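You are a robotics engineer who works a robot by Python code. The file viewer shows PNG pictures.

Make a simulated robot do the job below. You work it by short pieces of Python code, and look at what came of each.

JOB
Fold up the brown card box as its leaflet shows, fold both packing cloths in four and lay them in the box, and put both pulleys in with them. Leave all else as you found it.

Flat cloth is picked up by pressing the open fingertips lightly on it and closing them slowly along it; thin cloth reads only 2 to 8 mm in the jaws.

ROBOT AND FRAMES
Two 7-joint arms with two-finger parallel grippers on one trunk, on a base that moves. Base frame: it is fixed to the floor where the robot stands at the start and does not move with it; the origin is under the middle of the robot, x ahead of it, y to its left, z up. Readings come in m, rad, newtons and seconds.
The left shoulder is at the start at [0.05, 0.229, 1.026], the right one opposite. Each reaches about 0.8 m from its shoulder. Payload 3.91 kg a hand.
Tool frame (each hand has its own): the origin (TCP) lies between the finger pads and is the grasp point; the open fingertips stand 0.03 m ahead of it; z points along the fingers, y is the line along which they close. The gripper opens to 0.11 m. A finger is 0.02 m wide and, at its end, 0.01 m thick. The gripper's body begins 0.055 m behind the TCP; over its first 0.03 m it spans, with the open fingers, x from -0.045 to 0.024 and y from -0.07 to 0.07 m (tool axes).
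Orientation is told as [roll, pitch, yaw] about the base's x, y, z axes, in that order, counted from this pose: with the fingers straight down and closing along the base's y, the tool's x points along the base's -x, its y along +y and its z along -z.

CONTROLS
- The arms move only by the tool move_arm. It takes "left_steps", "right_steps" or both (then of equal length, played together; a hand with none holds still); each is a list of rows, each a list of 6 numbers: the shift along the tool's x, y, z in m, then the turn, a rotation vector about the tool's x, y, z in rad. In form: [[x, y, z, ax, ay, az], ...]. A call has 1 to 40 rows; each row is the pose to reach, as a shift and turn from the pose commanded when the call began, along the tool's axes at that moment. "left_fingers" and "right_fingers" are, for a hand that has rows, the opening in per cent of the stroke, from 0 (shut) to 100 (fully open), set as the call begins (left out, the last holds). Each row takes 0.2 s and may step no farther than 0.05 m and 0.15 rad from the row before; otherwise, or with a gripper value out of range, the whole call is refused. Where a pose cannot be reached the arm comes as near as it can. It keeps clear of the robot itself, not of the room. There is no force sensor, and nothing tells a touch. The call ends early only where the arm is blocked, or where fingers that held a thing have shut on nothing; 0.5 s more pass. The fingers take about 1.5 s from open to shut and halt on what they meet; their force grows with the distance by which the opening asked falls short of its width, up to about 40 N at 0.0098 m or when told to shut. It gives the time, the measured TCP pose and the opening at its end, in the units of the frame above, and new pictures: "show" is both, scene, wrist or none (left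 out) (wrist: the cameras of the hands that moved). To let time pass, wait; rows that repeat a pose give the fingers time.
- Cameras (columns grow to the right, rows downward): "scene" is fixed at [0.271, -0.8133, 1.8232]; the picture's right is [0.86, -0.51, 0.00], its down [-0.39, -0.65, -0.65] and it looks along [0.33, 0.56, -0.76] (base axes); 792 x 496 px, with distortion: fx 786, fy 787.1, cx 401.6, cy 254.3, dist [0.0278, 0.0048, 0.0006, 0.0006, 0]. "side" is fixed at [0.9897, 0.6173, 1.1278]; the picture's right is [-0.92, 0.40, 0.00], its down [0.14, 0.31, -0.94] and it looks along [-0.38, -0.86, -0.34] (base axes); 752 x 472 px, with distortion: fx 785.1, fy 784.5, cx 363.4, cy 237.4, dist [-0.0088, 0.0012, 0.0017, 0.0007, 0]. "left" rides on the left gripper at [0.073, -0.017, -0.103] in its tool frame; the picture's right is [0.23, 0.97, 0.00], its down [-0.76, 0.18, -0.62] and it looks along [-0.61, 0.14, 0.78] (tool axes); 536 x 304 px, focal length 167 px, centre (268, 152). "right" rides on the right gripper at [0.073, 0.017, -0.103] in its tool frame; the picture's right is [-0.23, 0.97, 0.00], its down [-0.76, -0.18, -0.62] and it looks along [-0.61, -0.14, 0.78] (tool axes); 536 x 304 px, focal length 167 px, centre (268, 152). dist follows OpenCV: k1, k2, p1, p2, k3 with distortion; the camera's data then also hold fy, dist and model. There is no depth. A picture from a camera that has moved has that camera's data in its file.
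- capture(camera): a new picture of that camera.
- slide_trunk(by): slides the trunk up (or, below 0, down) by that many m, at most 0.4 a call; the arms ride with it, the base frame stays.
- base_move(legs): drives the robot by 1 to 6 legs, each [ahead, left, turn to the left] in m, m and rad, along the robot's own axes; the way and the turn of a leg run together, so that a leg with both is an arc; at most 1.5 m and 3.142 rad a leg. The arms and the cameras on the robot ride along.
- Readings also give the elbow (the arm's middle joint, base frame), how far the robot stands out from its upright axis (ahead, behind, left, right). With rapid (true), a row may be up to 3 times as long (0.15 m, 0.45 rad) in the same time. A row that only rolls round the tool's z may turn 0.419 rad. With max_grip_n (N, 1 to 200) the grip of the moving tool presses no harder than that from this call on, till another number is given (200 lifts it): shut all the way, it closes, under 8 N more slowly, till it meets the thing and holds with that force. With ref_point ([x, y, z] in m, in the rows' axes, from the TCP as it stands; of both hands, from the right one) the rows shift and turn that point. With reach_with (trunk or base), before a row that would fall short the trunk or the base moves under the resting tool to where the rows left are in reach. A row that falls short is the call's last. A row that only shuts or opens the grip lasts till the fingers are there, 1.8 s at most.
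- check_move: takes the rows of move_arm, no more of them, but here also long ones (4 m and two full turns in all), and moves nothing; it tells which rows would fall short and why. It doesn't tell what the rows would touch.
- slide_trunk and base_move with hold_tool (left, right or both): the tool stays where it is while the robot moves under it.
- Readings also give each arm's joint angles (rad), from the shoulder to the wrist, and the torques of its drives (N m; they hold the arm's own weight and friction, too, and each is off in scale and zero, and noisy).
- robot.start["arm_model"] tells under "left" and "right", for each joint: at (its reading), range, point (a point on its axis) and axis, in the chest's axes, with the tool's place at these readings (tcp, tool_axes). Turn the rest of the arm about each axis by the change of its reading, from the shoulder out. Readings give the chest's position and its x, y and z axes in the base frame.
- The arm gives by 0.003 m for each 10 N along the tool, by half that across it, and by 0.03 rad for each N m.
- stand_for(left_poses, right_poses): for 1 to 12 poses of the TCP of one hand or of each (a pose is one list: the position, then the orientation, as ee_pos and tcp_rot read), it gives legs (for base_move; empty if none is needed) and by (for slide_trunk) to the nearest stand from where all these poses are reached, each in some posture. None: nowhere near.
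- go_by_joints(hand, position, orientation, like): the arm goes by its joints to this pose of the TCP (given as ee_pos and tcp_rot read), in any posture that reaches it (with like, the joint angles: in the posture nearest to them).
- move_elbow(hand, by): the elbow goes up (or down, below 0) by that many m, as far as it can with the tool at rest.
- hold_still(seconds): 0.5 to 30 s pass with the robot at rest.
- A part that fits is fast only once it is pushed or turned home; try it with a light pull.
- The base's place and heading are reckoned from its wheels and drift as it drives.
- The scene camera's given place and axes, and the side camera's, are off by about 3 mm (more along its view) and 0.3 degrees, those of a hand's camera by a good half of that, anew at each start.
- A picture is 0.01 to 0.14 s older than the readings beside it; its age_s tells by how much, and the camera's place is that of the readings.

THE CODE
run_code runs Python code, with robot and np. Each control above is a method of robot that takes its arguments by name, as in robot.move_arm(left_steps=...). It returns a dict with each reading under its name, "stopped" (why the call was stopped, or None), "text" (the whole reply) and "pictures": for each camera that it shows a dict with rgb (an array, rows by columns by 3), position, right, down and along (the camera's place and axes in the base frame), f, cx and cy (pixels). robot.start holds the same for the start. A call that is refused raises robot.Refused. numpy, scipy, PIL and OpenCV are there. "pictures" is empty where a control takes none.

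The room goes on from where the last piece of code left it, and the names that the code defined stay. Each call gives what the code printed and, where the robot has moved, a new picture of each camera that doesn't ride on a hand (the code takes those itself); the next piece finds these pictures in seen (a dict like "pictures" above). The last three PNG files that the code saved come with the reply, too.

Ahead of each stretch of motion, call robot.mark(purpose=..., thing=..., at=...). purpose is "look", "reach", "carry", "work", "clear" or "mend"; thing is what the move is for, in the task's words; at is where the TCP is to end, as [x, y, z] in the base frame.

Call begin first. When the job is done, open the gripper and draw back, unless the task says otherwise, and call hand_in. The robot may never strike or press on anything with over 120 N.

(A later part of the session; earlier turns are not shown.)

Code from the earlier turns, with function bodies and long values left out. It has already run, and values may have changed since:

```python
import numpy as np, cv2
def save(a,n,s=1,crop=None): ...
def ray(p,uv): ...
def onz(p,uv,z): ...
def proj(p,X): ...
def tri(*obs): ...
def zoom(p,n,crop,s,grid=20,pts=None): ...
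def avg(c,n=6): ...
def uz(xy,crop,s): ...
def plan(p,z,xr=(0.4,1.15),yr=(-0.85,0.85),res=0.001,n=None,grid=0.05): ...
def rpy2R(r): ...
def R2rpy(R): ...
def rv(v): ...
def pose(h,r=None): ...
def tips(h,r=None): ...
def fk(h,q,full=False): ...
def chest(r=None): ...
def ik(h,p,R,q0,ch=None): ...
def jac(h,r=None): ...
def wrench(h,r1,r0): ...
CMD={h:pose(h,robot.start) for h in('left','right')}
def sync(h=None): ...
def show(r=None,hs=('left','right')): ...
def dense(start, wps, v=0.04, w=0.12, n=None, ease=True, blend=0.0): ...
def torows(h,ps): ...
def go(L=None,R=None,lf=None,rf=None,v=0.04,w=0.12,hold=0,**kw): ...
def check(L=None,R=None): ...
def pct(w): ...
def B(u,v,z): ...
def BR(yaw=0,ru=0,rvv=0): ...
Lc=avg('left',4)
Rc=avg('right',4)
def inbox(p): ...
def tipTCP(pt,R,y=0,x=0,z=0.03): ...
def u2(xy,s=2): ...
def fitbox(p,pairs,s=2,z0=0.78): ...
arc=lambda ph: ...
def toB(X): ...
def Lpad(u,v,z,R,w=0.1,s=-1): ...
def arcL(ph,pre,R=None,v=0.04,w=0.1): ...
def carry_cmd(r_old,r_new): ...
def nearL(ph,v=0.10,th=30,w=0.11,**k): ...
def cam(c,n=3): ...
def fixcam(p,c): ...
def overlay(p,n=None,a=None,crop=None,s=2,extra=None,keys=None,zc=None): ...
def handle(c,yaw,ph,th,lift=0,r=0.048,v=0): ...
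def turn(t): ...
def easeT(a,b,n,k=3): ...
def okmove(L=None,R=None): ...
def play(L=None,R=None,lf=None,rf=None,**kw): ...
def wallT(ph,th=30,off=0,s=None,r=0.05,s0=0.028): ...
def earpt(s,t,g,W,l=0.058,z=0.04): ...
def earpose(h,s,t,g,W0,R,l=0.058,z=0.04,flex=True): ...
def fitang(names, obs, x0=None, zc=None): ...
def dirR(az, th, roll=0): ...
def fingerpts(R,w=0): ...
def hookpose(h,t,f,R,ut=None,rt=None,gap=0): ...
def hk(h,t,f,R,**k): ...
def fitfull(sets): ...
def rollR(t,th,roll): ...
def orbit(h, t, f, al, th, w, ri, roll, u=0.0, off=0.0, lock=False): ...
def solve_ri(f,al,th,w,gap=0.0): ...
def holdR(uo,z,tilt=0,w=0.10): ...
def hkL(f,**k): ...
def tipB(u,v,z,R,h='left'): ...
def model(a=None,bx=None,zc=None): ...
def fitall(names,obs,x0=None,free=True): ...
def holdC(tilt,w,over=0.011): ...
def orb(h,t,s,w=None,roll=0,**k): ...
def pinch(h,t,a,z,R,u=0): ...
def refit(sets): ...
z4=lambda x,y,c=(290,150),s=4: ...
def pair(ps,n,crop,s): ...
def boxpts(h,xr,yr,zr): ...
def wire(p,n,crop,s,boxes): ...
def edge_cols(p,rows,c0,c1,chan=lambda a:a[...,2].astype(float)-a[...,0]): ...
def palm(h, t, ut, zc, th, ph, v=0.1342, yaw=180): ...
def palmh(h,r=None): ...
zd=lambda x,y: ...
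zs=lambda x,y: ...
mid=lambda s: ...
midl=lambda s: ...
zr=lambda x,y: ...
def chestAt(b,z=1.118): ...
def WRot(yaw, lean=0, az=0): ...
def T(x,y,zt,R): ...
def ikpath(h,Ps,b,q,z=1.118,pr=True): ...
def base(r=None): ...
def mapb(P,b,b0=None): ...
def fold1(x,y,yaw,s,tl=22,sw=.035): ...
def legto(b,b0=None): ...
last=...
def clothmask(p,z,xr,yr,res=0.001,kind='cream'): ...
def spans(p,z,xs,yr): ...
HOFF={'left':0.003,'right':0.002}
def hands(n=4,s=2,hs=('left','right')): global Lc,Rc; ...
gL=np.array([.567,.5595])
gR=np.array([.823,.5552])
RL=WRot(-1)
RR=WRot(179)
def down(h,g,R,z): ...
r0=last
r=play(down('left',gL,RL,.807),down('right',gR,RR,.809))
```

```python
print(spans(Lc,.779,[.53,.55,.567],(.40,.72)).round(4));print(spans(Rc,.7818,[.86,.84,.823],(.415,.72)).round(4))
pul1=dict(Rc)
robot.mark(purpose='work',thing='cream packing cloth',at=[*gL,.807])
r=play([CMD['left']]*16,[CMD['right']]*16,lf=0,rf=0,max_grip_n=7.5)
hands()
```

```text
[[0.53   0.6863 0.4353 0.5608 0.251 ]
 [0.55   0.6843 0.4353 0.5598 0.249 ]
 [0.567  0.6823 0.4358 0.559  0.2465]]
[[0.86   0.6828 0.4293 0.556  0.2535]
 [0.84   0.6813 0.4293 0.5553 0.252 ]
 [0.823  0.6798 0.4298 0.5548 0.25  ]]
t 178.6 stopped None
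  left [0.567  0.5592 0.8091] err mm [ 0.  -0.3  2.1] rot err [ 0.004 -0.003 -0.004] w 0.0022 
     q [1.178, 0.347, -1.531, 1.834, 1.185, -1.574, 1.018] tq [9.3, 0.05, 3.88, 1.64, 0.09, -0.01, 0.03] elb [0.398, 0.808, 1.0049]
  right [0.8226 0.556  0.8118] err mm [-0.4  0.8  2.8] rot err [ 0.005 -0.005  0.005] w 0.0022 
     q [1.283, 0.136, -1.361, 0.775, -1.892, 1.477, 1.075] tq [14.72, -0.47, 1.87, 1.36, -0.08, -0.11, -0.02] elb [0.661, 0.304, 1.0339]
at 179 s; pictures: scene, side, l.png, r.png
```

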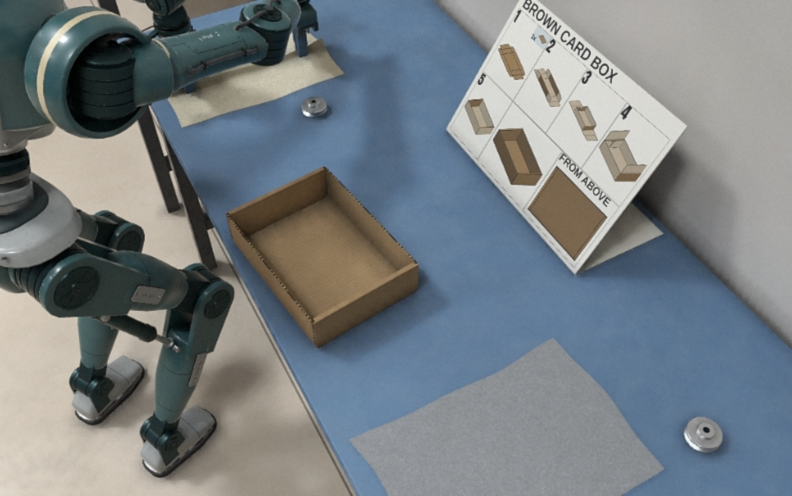

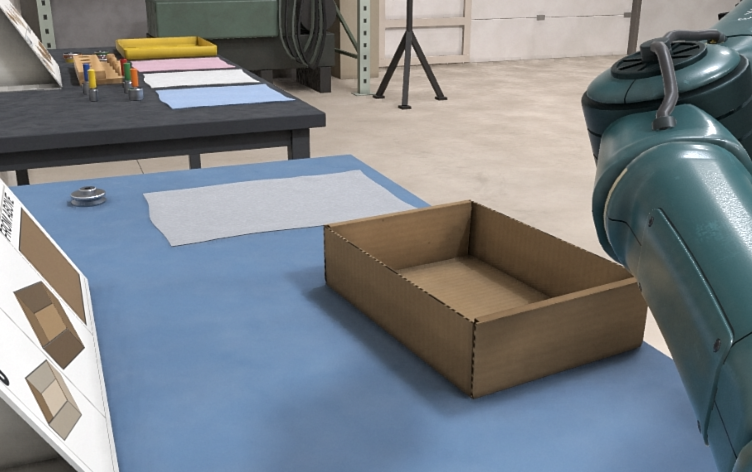

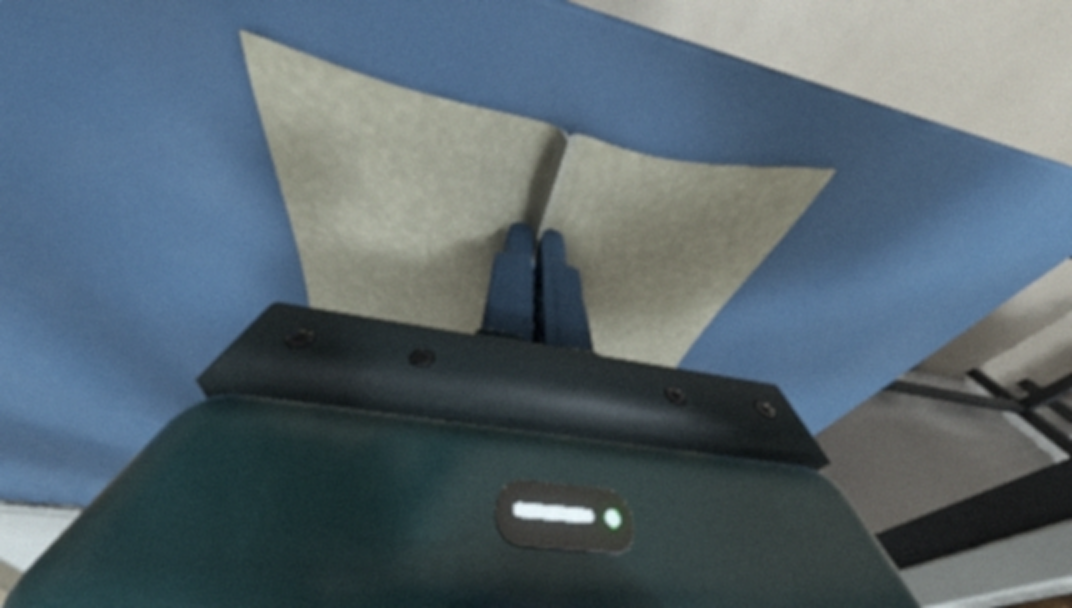

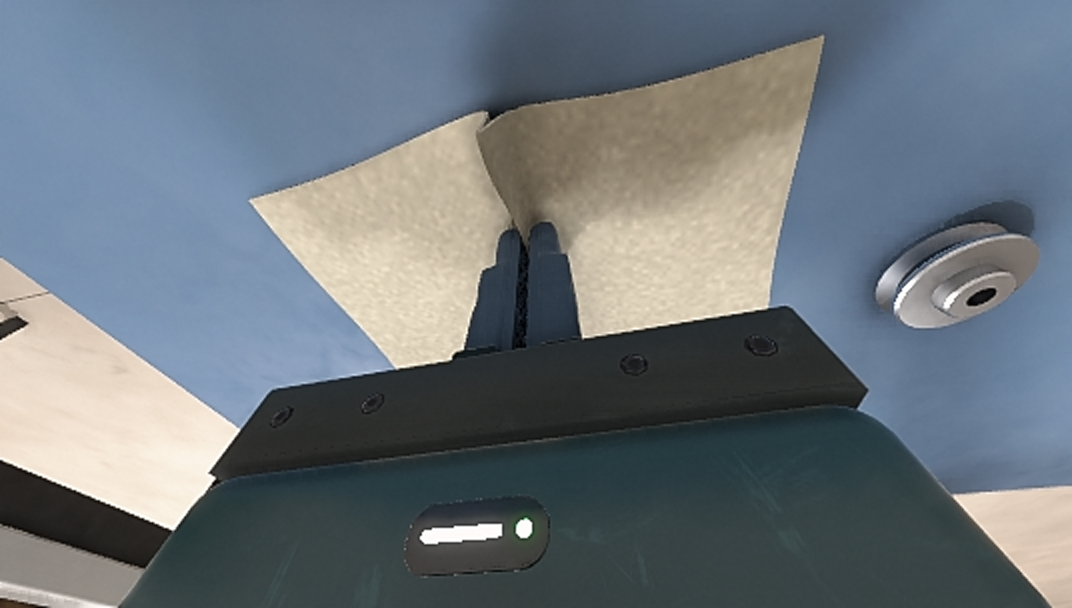

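```python
print(spans(Lc,.779,[.53,.55,.567],(.40,.72)).round(4));print(spans(Rc,.7818,[.86,.84,.823],(.415,.72)).round(4))
def liftp(h,g,R,zt,s): 
    z0=CMD[h][0][2];return dense(CMD[h],[(np.r_[g+[0,s*.004],z0+.03],R),(np.r_[g+[0,s*.022],z0+.085],R),(np.r_[g+[0,s*.035],zt+.03],R)],0.02,0.1,n=10)
robot.mark(purpose='work',thing='cream packing cloth',at=[*(gL+[0,.035]),.93])
r=play(liftp('left',gL,RL,.900,1),liftp('right',gR,RR,.903,1),lf=0,rf=0,max_grip_n=15)
hands();Sc=cam('scene');zoom(Sc,'s.png',(120,0,400,150),5)
```

```text
[[0.53   0.6673 0.4538 0.5605 0.2135]
 [0.55   0.6653 0.4543 0.5598 0.211 ]
 [0.567  0.6633 0.4543 0.5588 0.209 ]]
[[0.86   0.6633 0.4483 0.5558 0.215 ]
 [0.84   0.6623 0.4483 0.5553 0.214 ]
 [0.823  0.6603 0.4488 0.5545 0.2115]]
t 181.2 stopped None
  left [0.567  0.5955 0.9298] err mm [ 0.   1.  -0.2] rot err [-0.005  0.    -0.002] w 0.0022 
     q [1.377, 0.44, -1.349, 1.925, 1.456, -1.756, 0.995] tq [11.9, -0.46, 5.75, 1.23, 0.25, -0.11, -0.02] elb [0.3941, 0.836, 1.0661]
  right [0.8229 0.5905 0.9331] err mm [-0.1  0.3  0.1] rot err [ 0.002 -0.004  0.007] w 0.0022 
     q [1.496, 0.024, -1.312, 0.656, -1.822, 1.663, 1.061] tq [18.75, -0.3, 2.33, 1.87, -0.08, -0.01, -0.02] elb [0.656, 0.3401, 1.0989]
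at 183 s; pictures: scene, side, l.png, r.png, s.png
```

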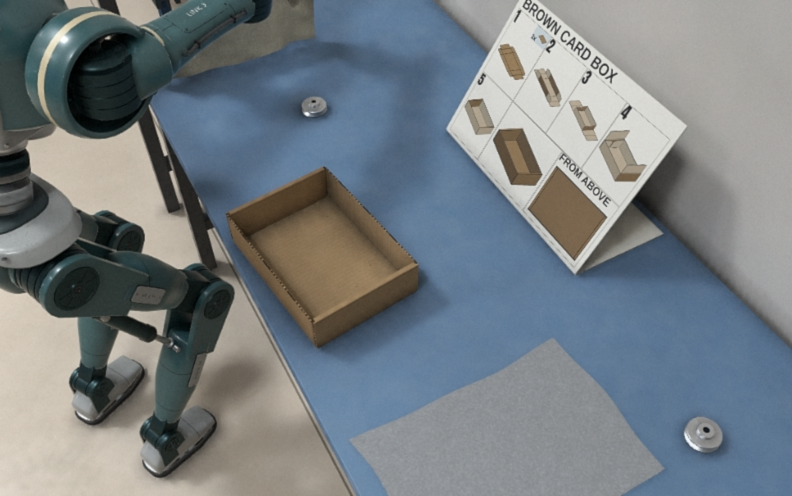

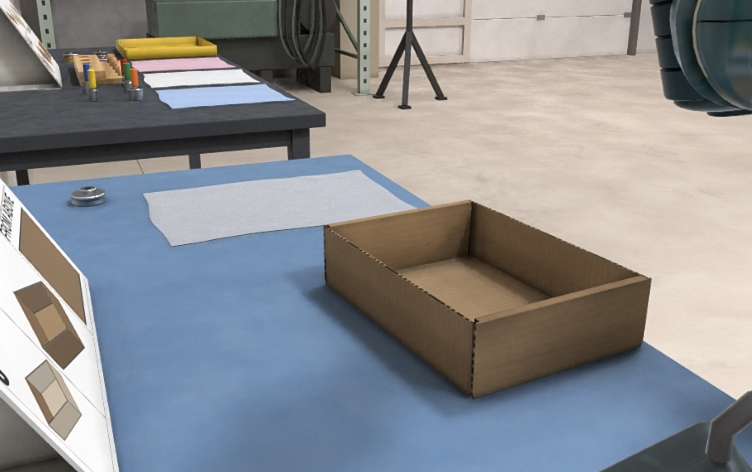

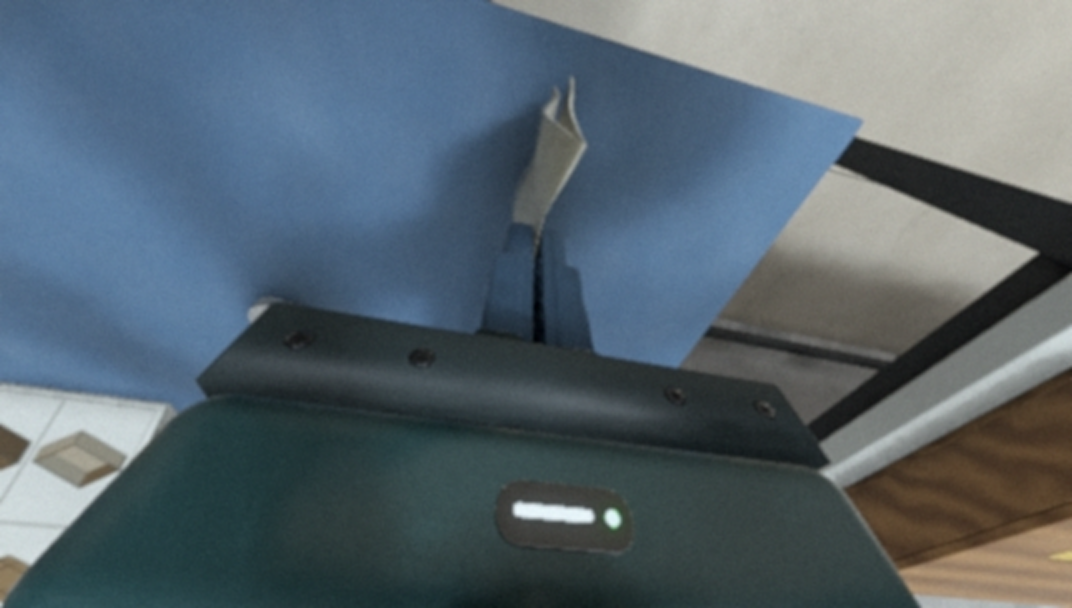

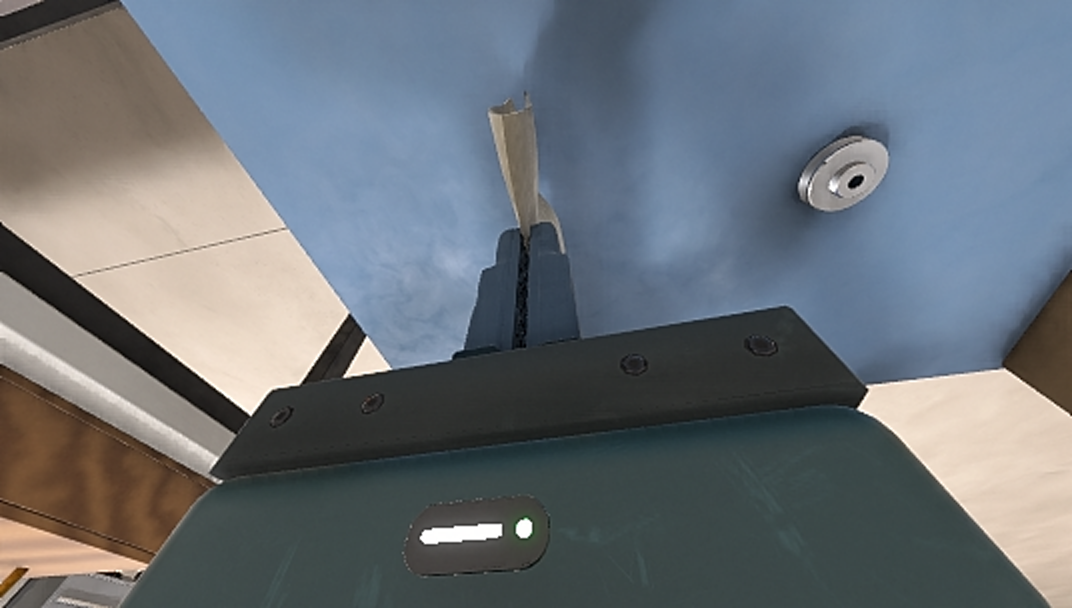

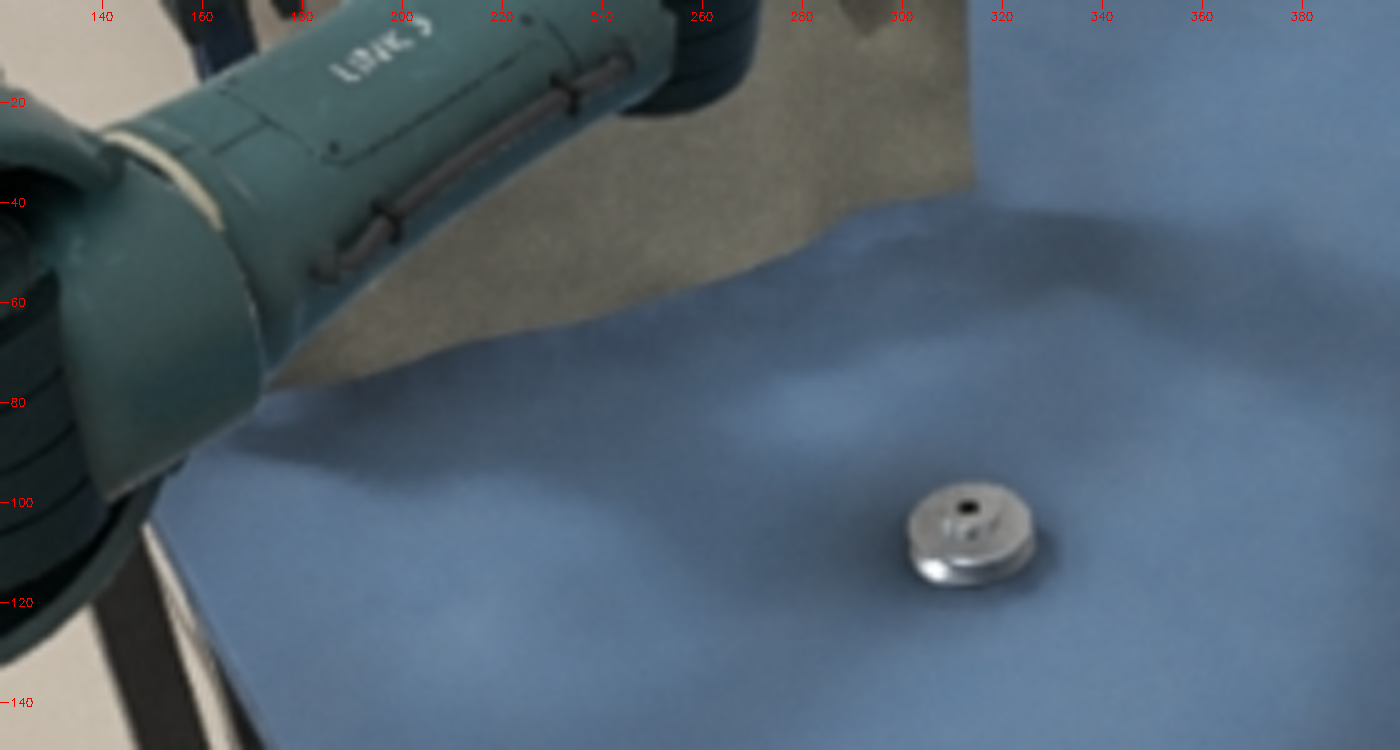

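```python
def layp(h,g,yaw,zt,s,tl=22):
    S=[(.02,.109,2),(.06,.079,9),(.10,.043,16),(.128,.017,21),(.136,.012,22)]
    return dense(CMD[h],[T(g[0],g[1]+s*(a-.035),zt+b,WRot(yaw,t*tl/22,90*s)) for a,b,t in S],0.016,0.1,n=14)
Lr=layp('left',gL,-1,.778,-1);Rr=layp('right',gR,179,.7808,-1)
robot.mark(purpose='work',thing='cream packing cloth',at=Lr[-1][0].tolist())
r=play(Lr,Rr)
hands();Sc=cam('scene');zoom(Sc,'s.png',(120,0,400,150),5)
```

```text
t 185.8 stopped None
  left [0.5673 0.4477 0.8182] err mm [0.3 0.4 0.4] rot err [-0.002  0.003 -0.002] w 0.0022 
     q [1.372, -0.213, -1.799, 1.543, 1.3, -1.756, 1.337] tq [10.33, -0.7, 5.92, 1.56, 0.12, -0.39, -0.03] elb [0.486, 0.6601, 1.0538]
  right [0.8227 0.4427 0.8208] err mm [-0.3 -0.3  0.2] rot err [ 0.002 -0.002  0.001] w 0.0022 
     q [1.068, 0.721, -1.171, 1.417, -1.751, 1.227, 1.045] tq [14.69, 1.27, 4.13, 2.55, 0.03, -0.58, -0.07] elb [0.6599, 0.1179, 1.0071]
at 186 s; pictures: scene, side, l.png, r.png, s.png
```

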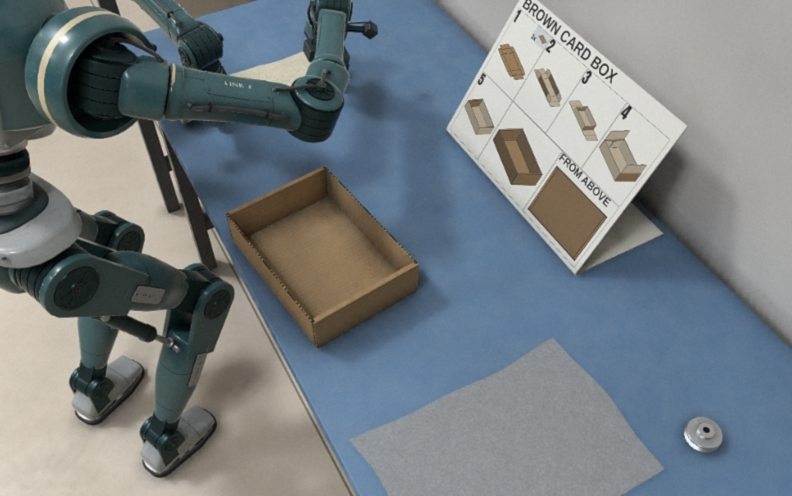

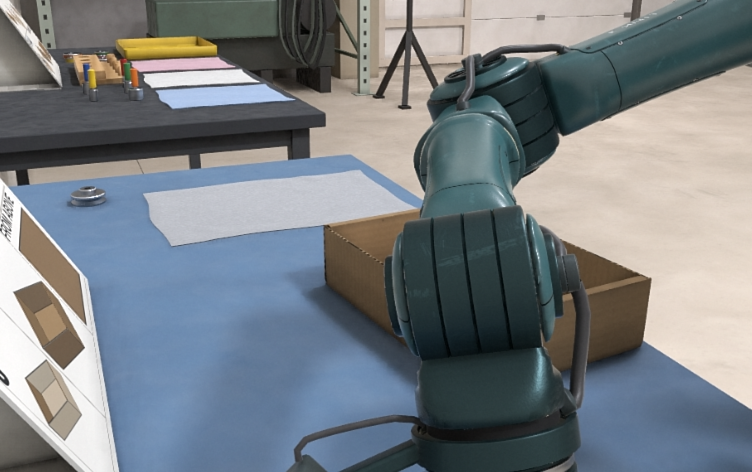

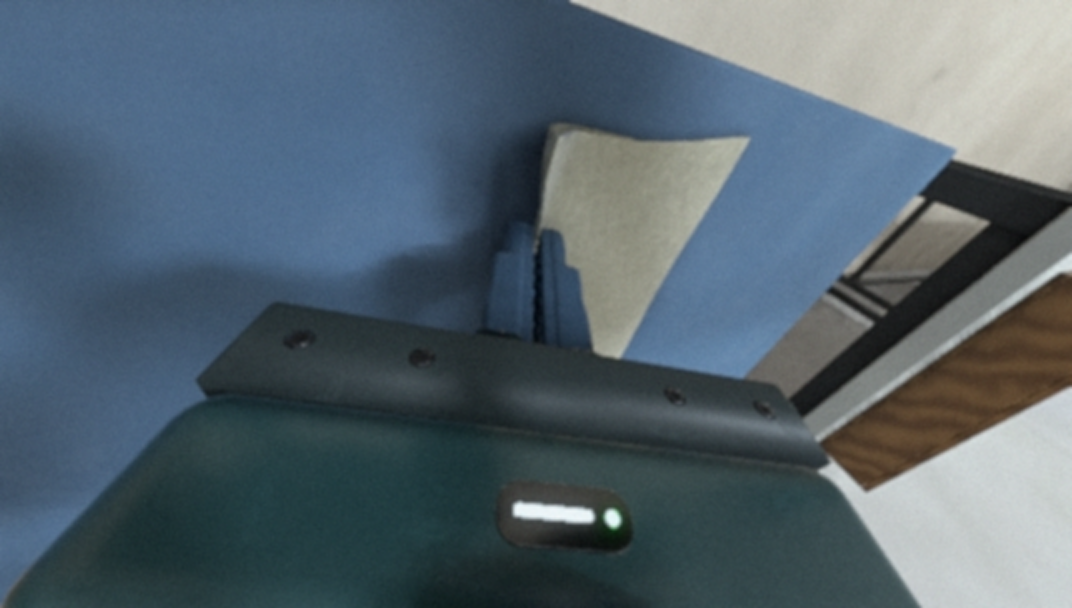

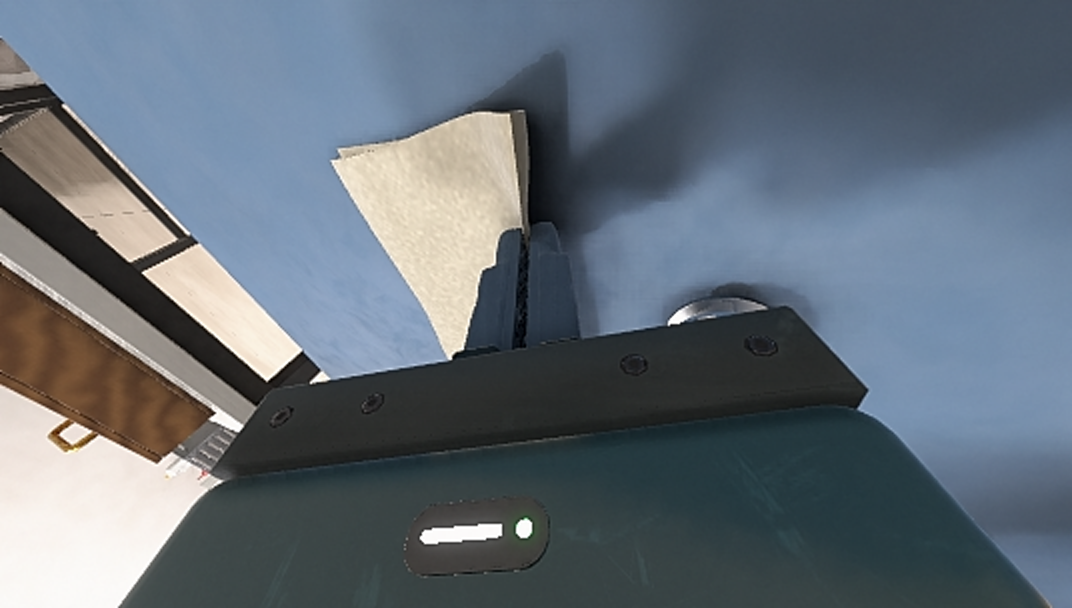

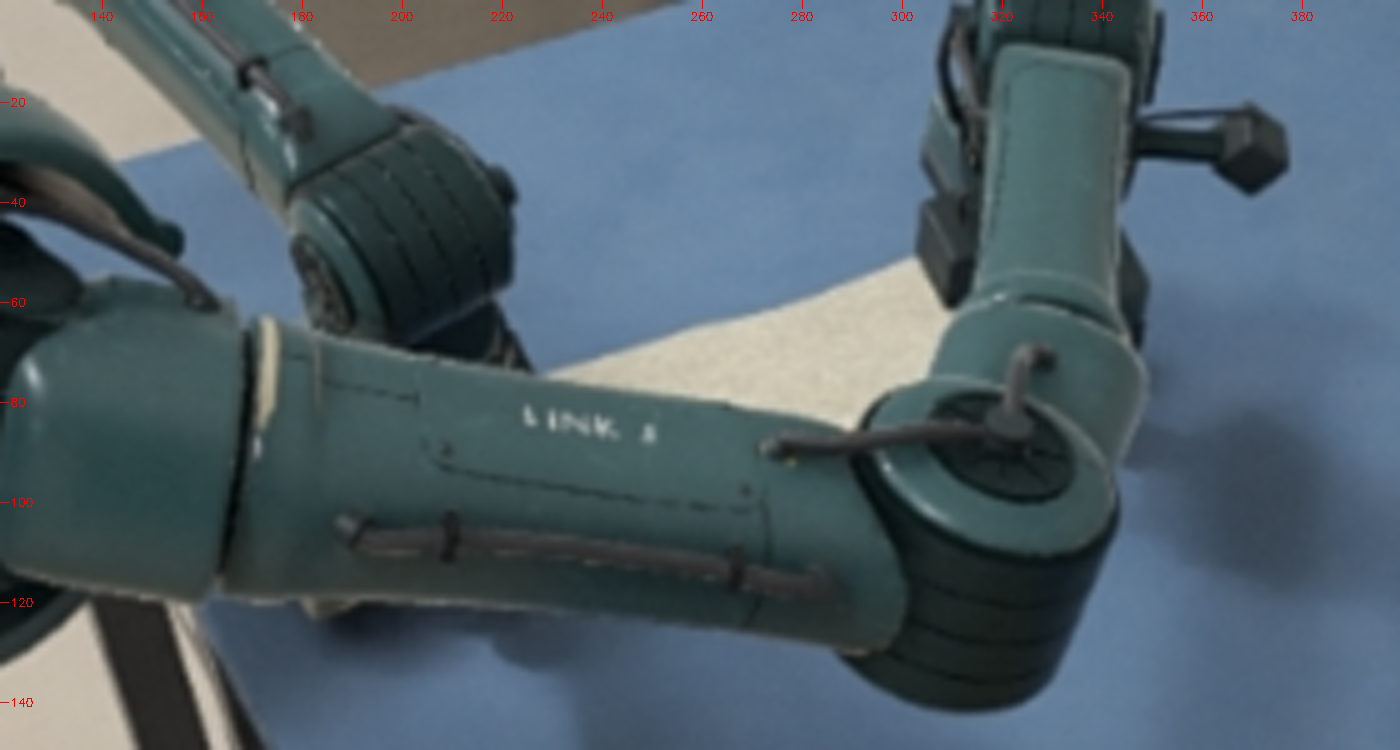

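```python
def relp(h,s,yaw,tl=22):
    p,R=CMD[h];return [(p+[0,s*.002,.003],R),(p+[0,s*.012,.009],R),(p+[0,s*.022,.022],R)]
b=base()
La=relp('left',-1,-1);Ra=relp('right',-1,179)
Lr=La+dense(La[-1],[T(.585,.445,.85,WRot(-15,14,-90)),T(.695,.505,.89,WRot(-90))],0.03,0.13,n=14)
pw=np.r_[b[:2],0]+rv([0,0,b[2]])@[.41,-.32,0]
Rr=Ra+dense(Ra[-1],[T(.815,.41,.86,WRot(182,14,-90)),T(pw[0],pw[1],.92,WRot(205))],0.03,0.13,n=14)
robot.mark(purpose='reach',thing='cream packing cloth',at=Lr[-1][0].tolist())
r=play(Lr,Rr,lf=pct(.028),rf=pct(.028))
hands();Sc=cam('scene');plan(Lc,0.781,(0.46,0.94),(0.34,0.66),0.0005,'p1.png')
```

```text
t 189.9 stopped None
  left [0.6955 0.5052 0.9201] err mm [0.5 0.2 0.1] rot err [-0.005  0.003 -0.   ] w 0.0281 
     q [1.525, -0.04, -1.536, 1.232, 1.522, -1.59, -0.74] tq [13.33, 0.49, 5.83, 1.09, 0.02, -0.08, 0.02] elb [0.4789, 0.7141, 1.105]
  right [0.7447 0.2719 0.95  ] err mm [ 0.  -0.1 -0. ] rot err [0.004 0.002 0.001] w 0.0281 
     q [1.269, 1.169, -1.138, 1.965, -1.62, 1.756, 0.768] tq [10.73, 1.07, 4.23, 0.65, 0.03, 0.08, 0.0] elb [0.6211, 0.003, 1.0851]
at 190 s; pictures: scene, side, l.png, r.png, p1.png
```

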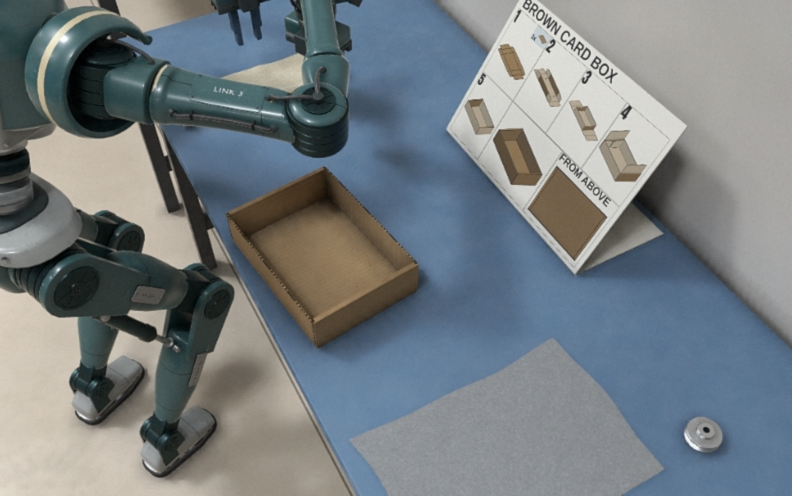

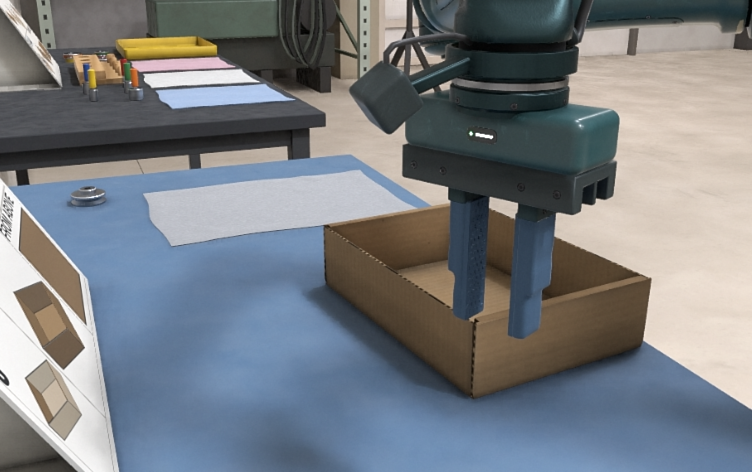

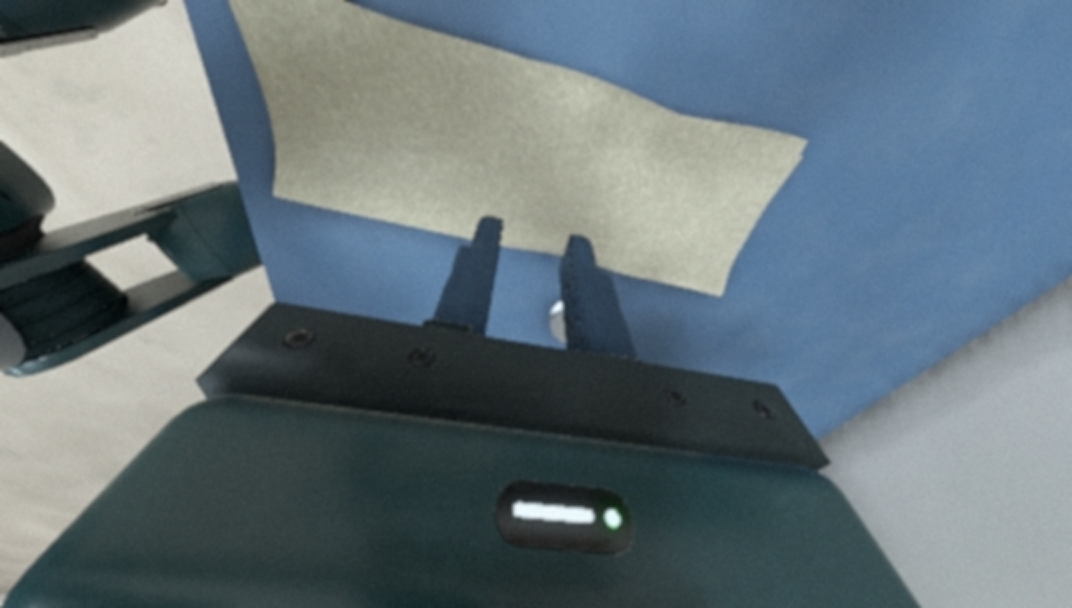

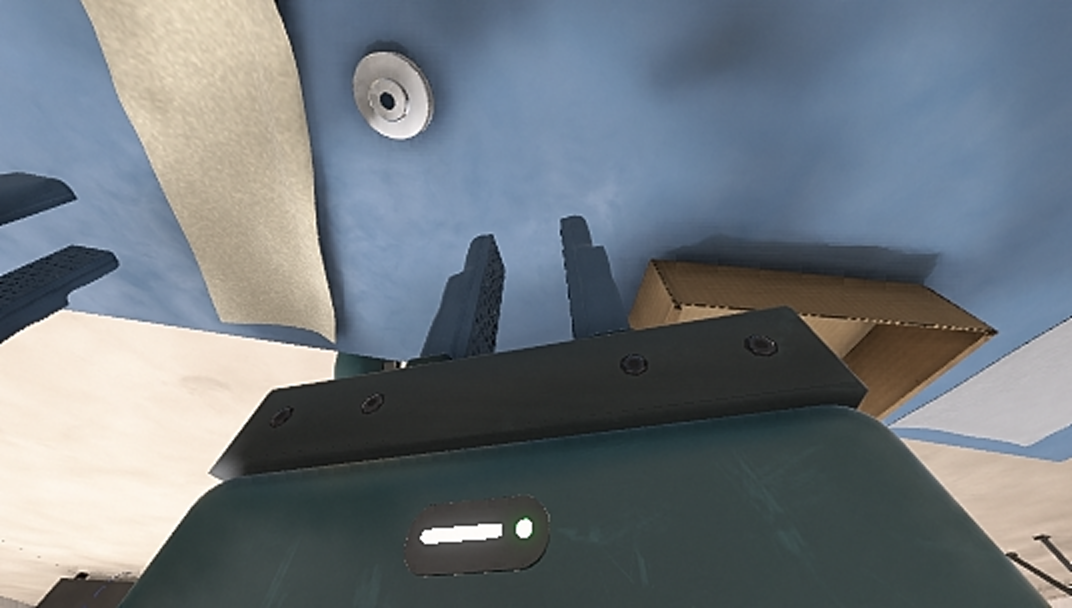

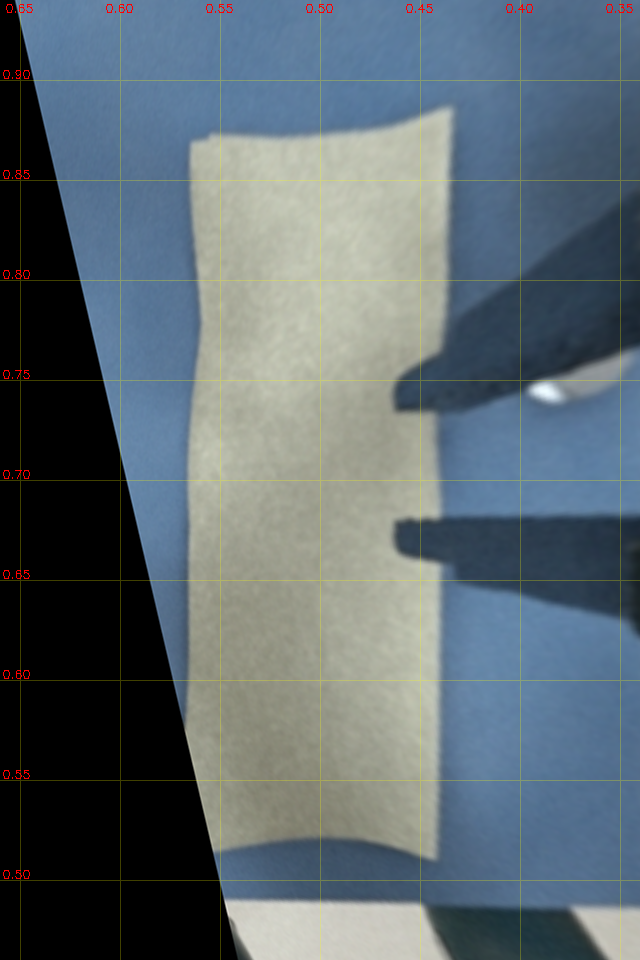

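```python
pul2=dict(Rc)
g2=np.array([.6955,.503]);R2_=WRot(-90.7)
robot.mark(purpose='reach',thing='cream packing cloth',at=[*g2,.807])
r=play(down('left',g2,R2_,.8068),None,lf=pct(.05))
hands(hs=('left',));La=dict(Lc)
e=pose('left')[0][2]-CMD['left'][0][2]
if 0.0015<e<0.0055:
    robot.mark(purpose='work',thing='cream packing cloth',at=[*g2,.807])
    r=play([CMD['left']]*14,None,lf=0,max_grip_n=7.5)
    hands()
pair([La,Lc],'l.png',(60,0,480,200),2)
```

```text
t 191.6 stopped None
  left [0.6952 0.5027 0.8092] err mm [-0.3 -0.3  2.4] rot err [ 0.003 -0.002  0.002] w 0.0503 
     q [1.349, -0.075, -1.662, 1.143, 1.395, -1.415, -0.78] tq [10.96, -1.82, 4.18, 0.57, 0.02, 0.17, -0.04] elb [0.475, 0.7011, 1.049]
t 197.5 stopped None
  left [0.6958 0.5025 0.8099] err mm [ 0.3 -0.5  3.1] rot err [-0.002 -0.002  0.   ] w 0.0063 
     q [1.347, -0.073, -1.656, 1.143, 1.395, -1.414, -0.784] tq [11.08, -0.27, 3.12, 0.41, -0.15, 0.05, 0.06] elb [0.475, 0.7011, 1.049]
at 198 s; pictures: scene, side, r.png, l.png
```

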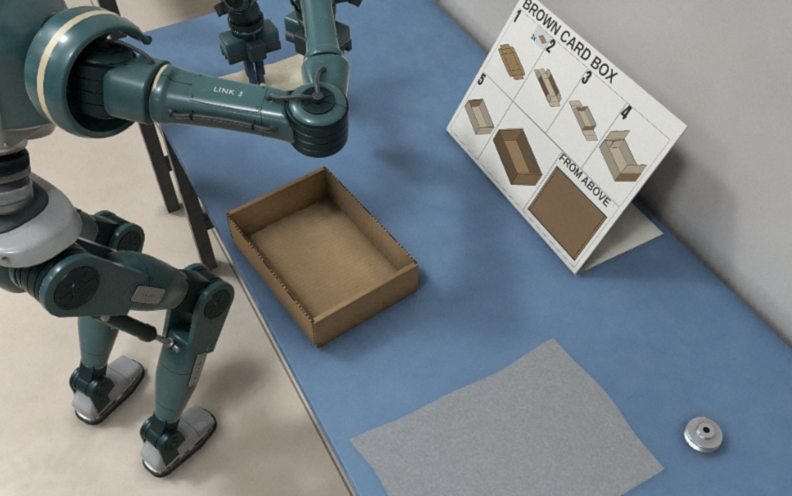

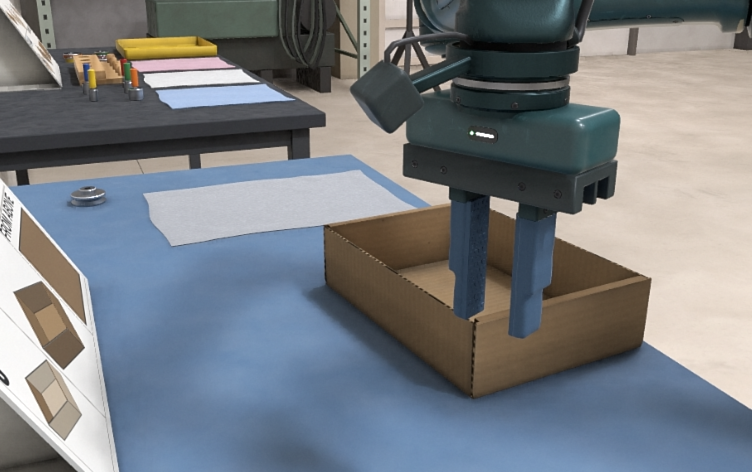

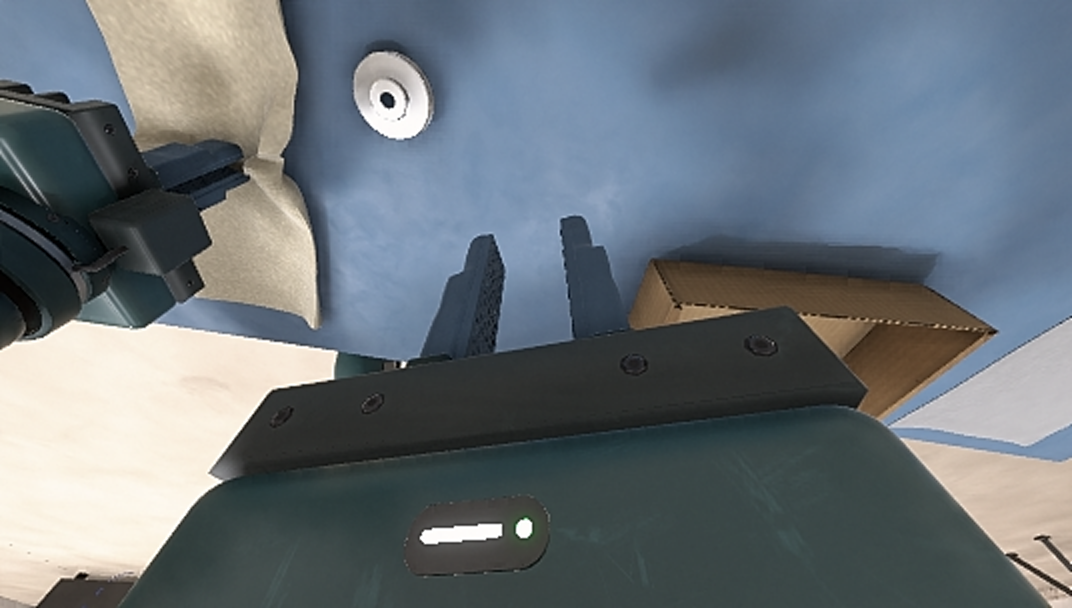

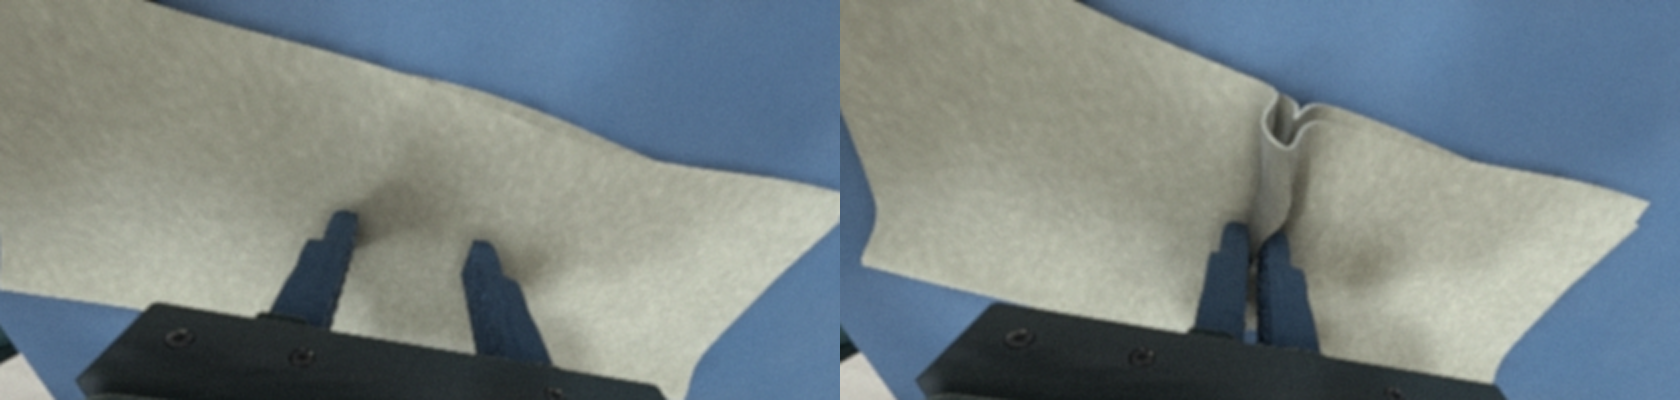

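```python
plan(Lc,0.781,(0.46,0.94),(0.34,0.66),0.0005,'p1.png')
Lr=dense(CMD['left'],[(np.r_[g2,.83],R2_),(np.r_[g2,.985],R2_)],0.022,0.1,n=12)
Lr=Lr[:-1]+dense(Lr[-2],[(np.r_[g2,1.0],WRot(-94)),(np.r_[g2,1.05],WRot(-125)),(np.r_[g2,1.07],WRot(-150))],0.022,0.12,n=10,ease=False)
robot.mark(purpose='carry',thing='cream packing cloth',at=Lr[-1][0].tolist())
r=play(Lr,None,lf=0,max_grip_n=18)
hands()
```

```text
t 202.2 stopped None
  left [0.6958 0.503  1.0701] err mm [0.3 0.  0.1] rot err [ 0.001 -0.002 -0.005] w 0.0026 
     q [1.765, -0.096, -1.356, 1.107, 1.658, -1.829, -1.829] tq [12.74, 1.0, 5.65, 0.34, 0.05, -0.08, 0.09] elb [0.478, 0.6951, 1.181]
at 203 s; pictures: scene, side, p1.png, l.png, r.png
```

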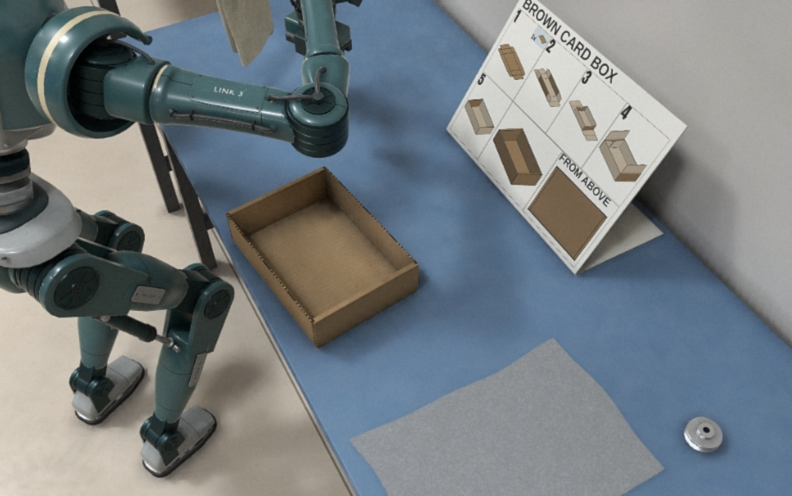

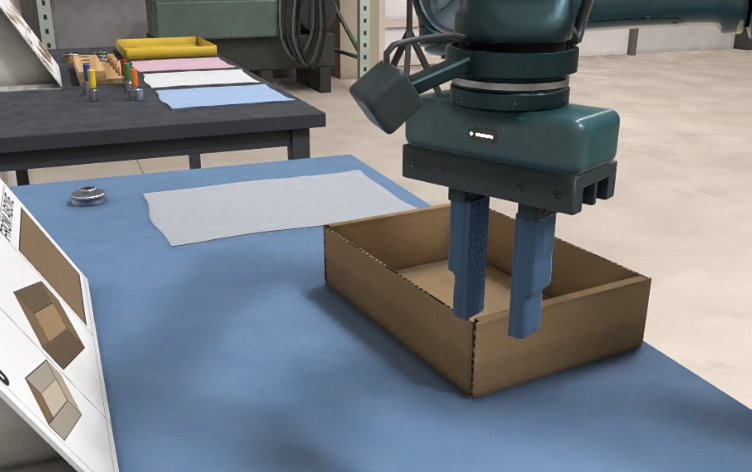

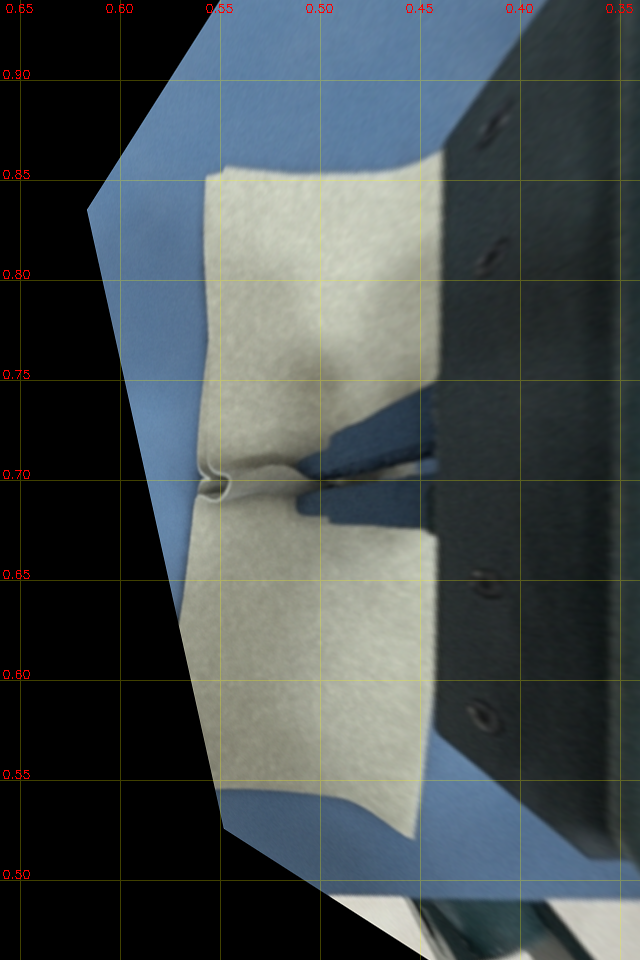

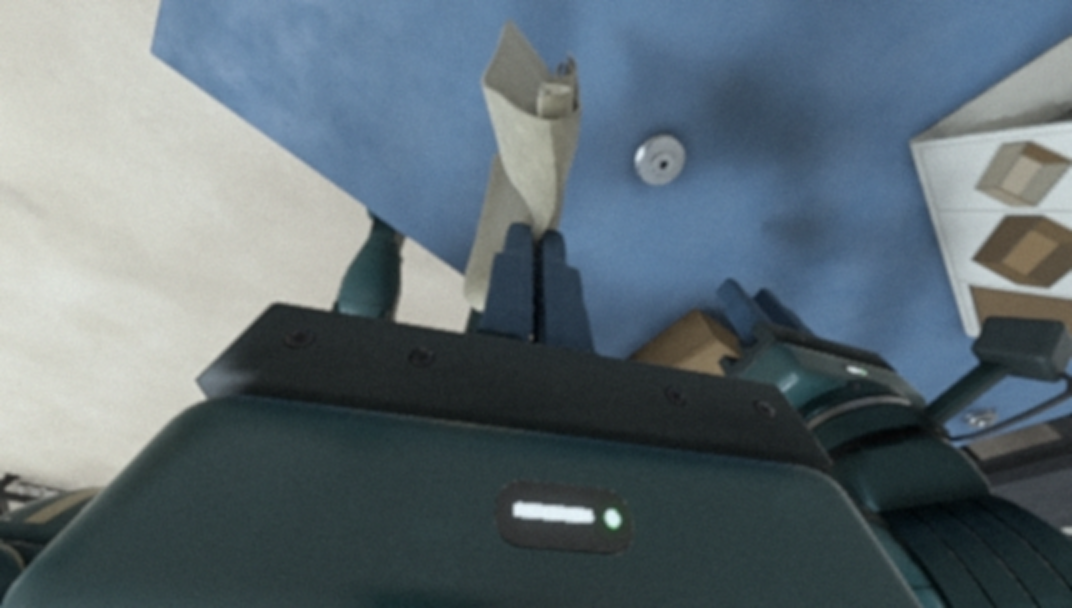

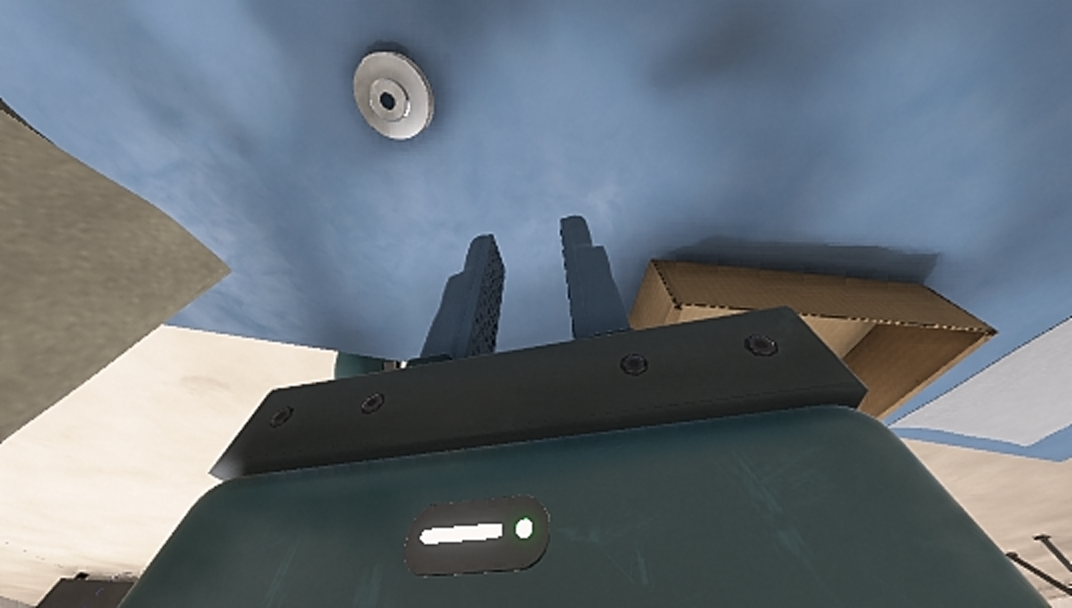

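```python
Lc=avg('left',10);zoom(Lc,'l.png',(215,0,315,175),7,grid=10)
Sc=cam('scene',8);zoom(Sc,'s.png',(190,0,310,90),10,grid=10,pts=[[.6958,.503,1.04-k*.05] for k in range(5)])
Dc=cam('side',2);print(proj(Dc,[[.6958,.503,1.04-k*.05] for k in range(5)]))
```

```text
[[1080.79598341  242.33418196]
 [1034.81634708  383.41703212]
 [ 994.14715483  507.47656823]
 [ 957.95957645  617.29713412]
 [ 925.5869473   715.11767541]]
at 203 s; pictures: l.png, s.png
```

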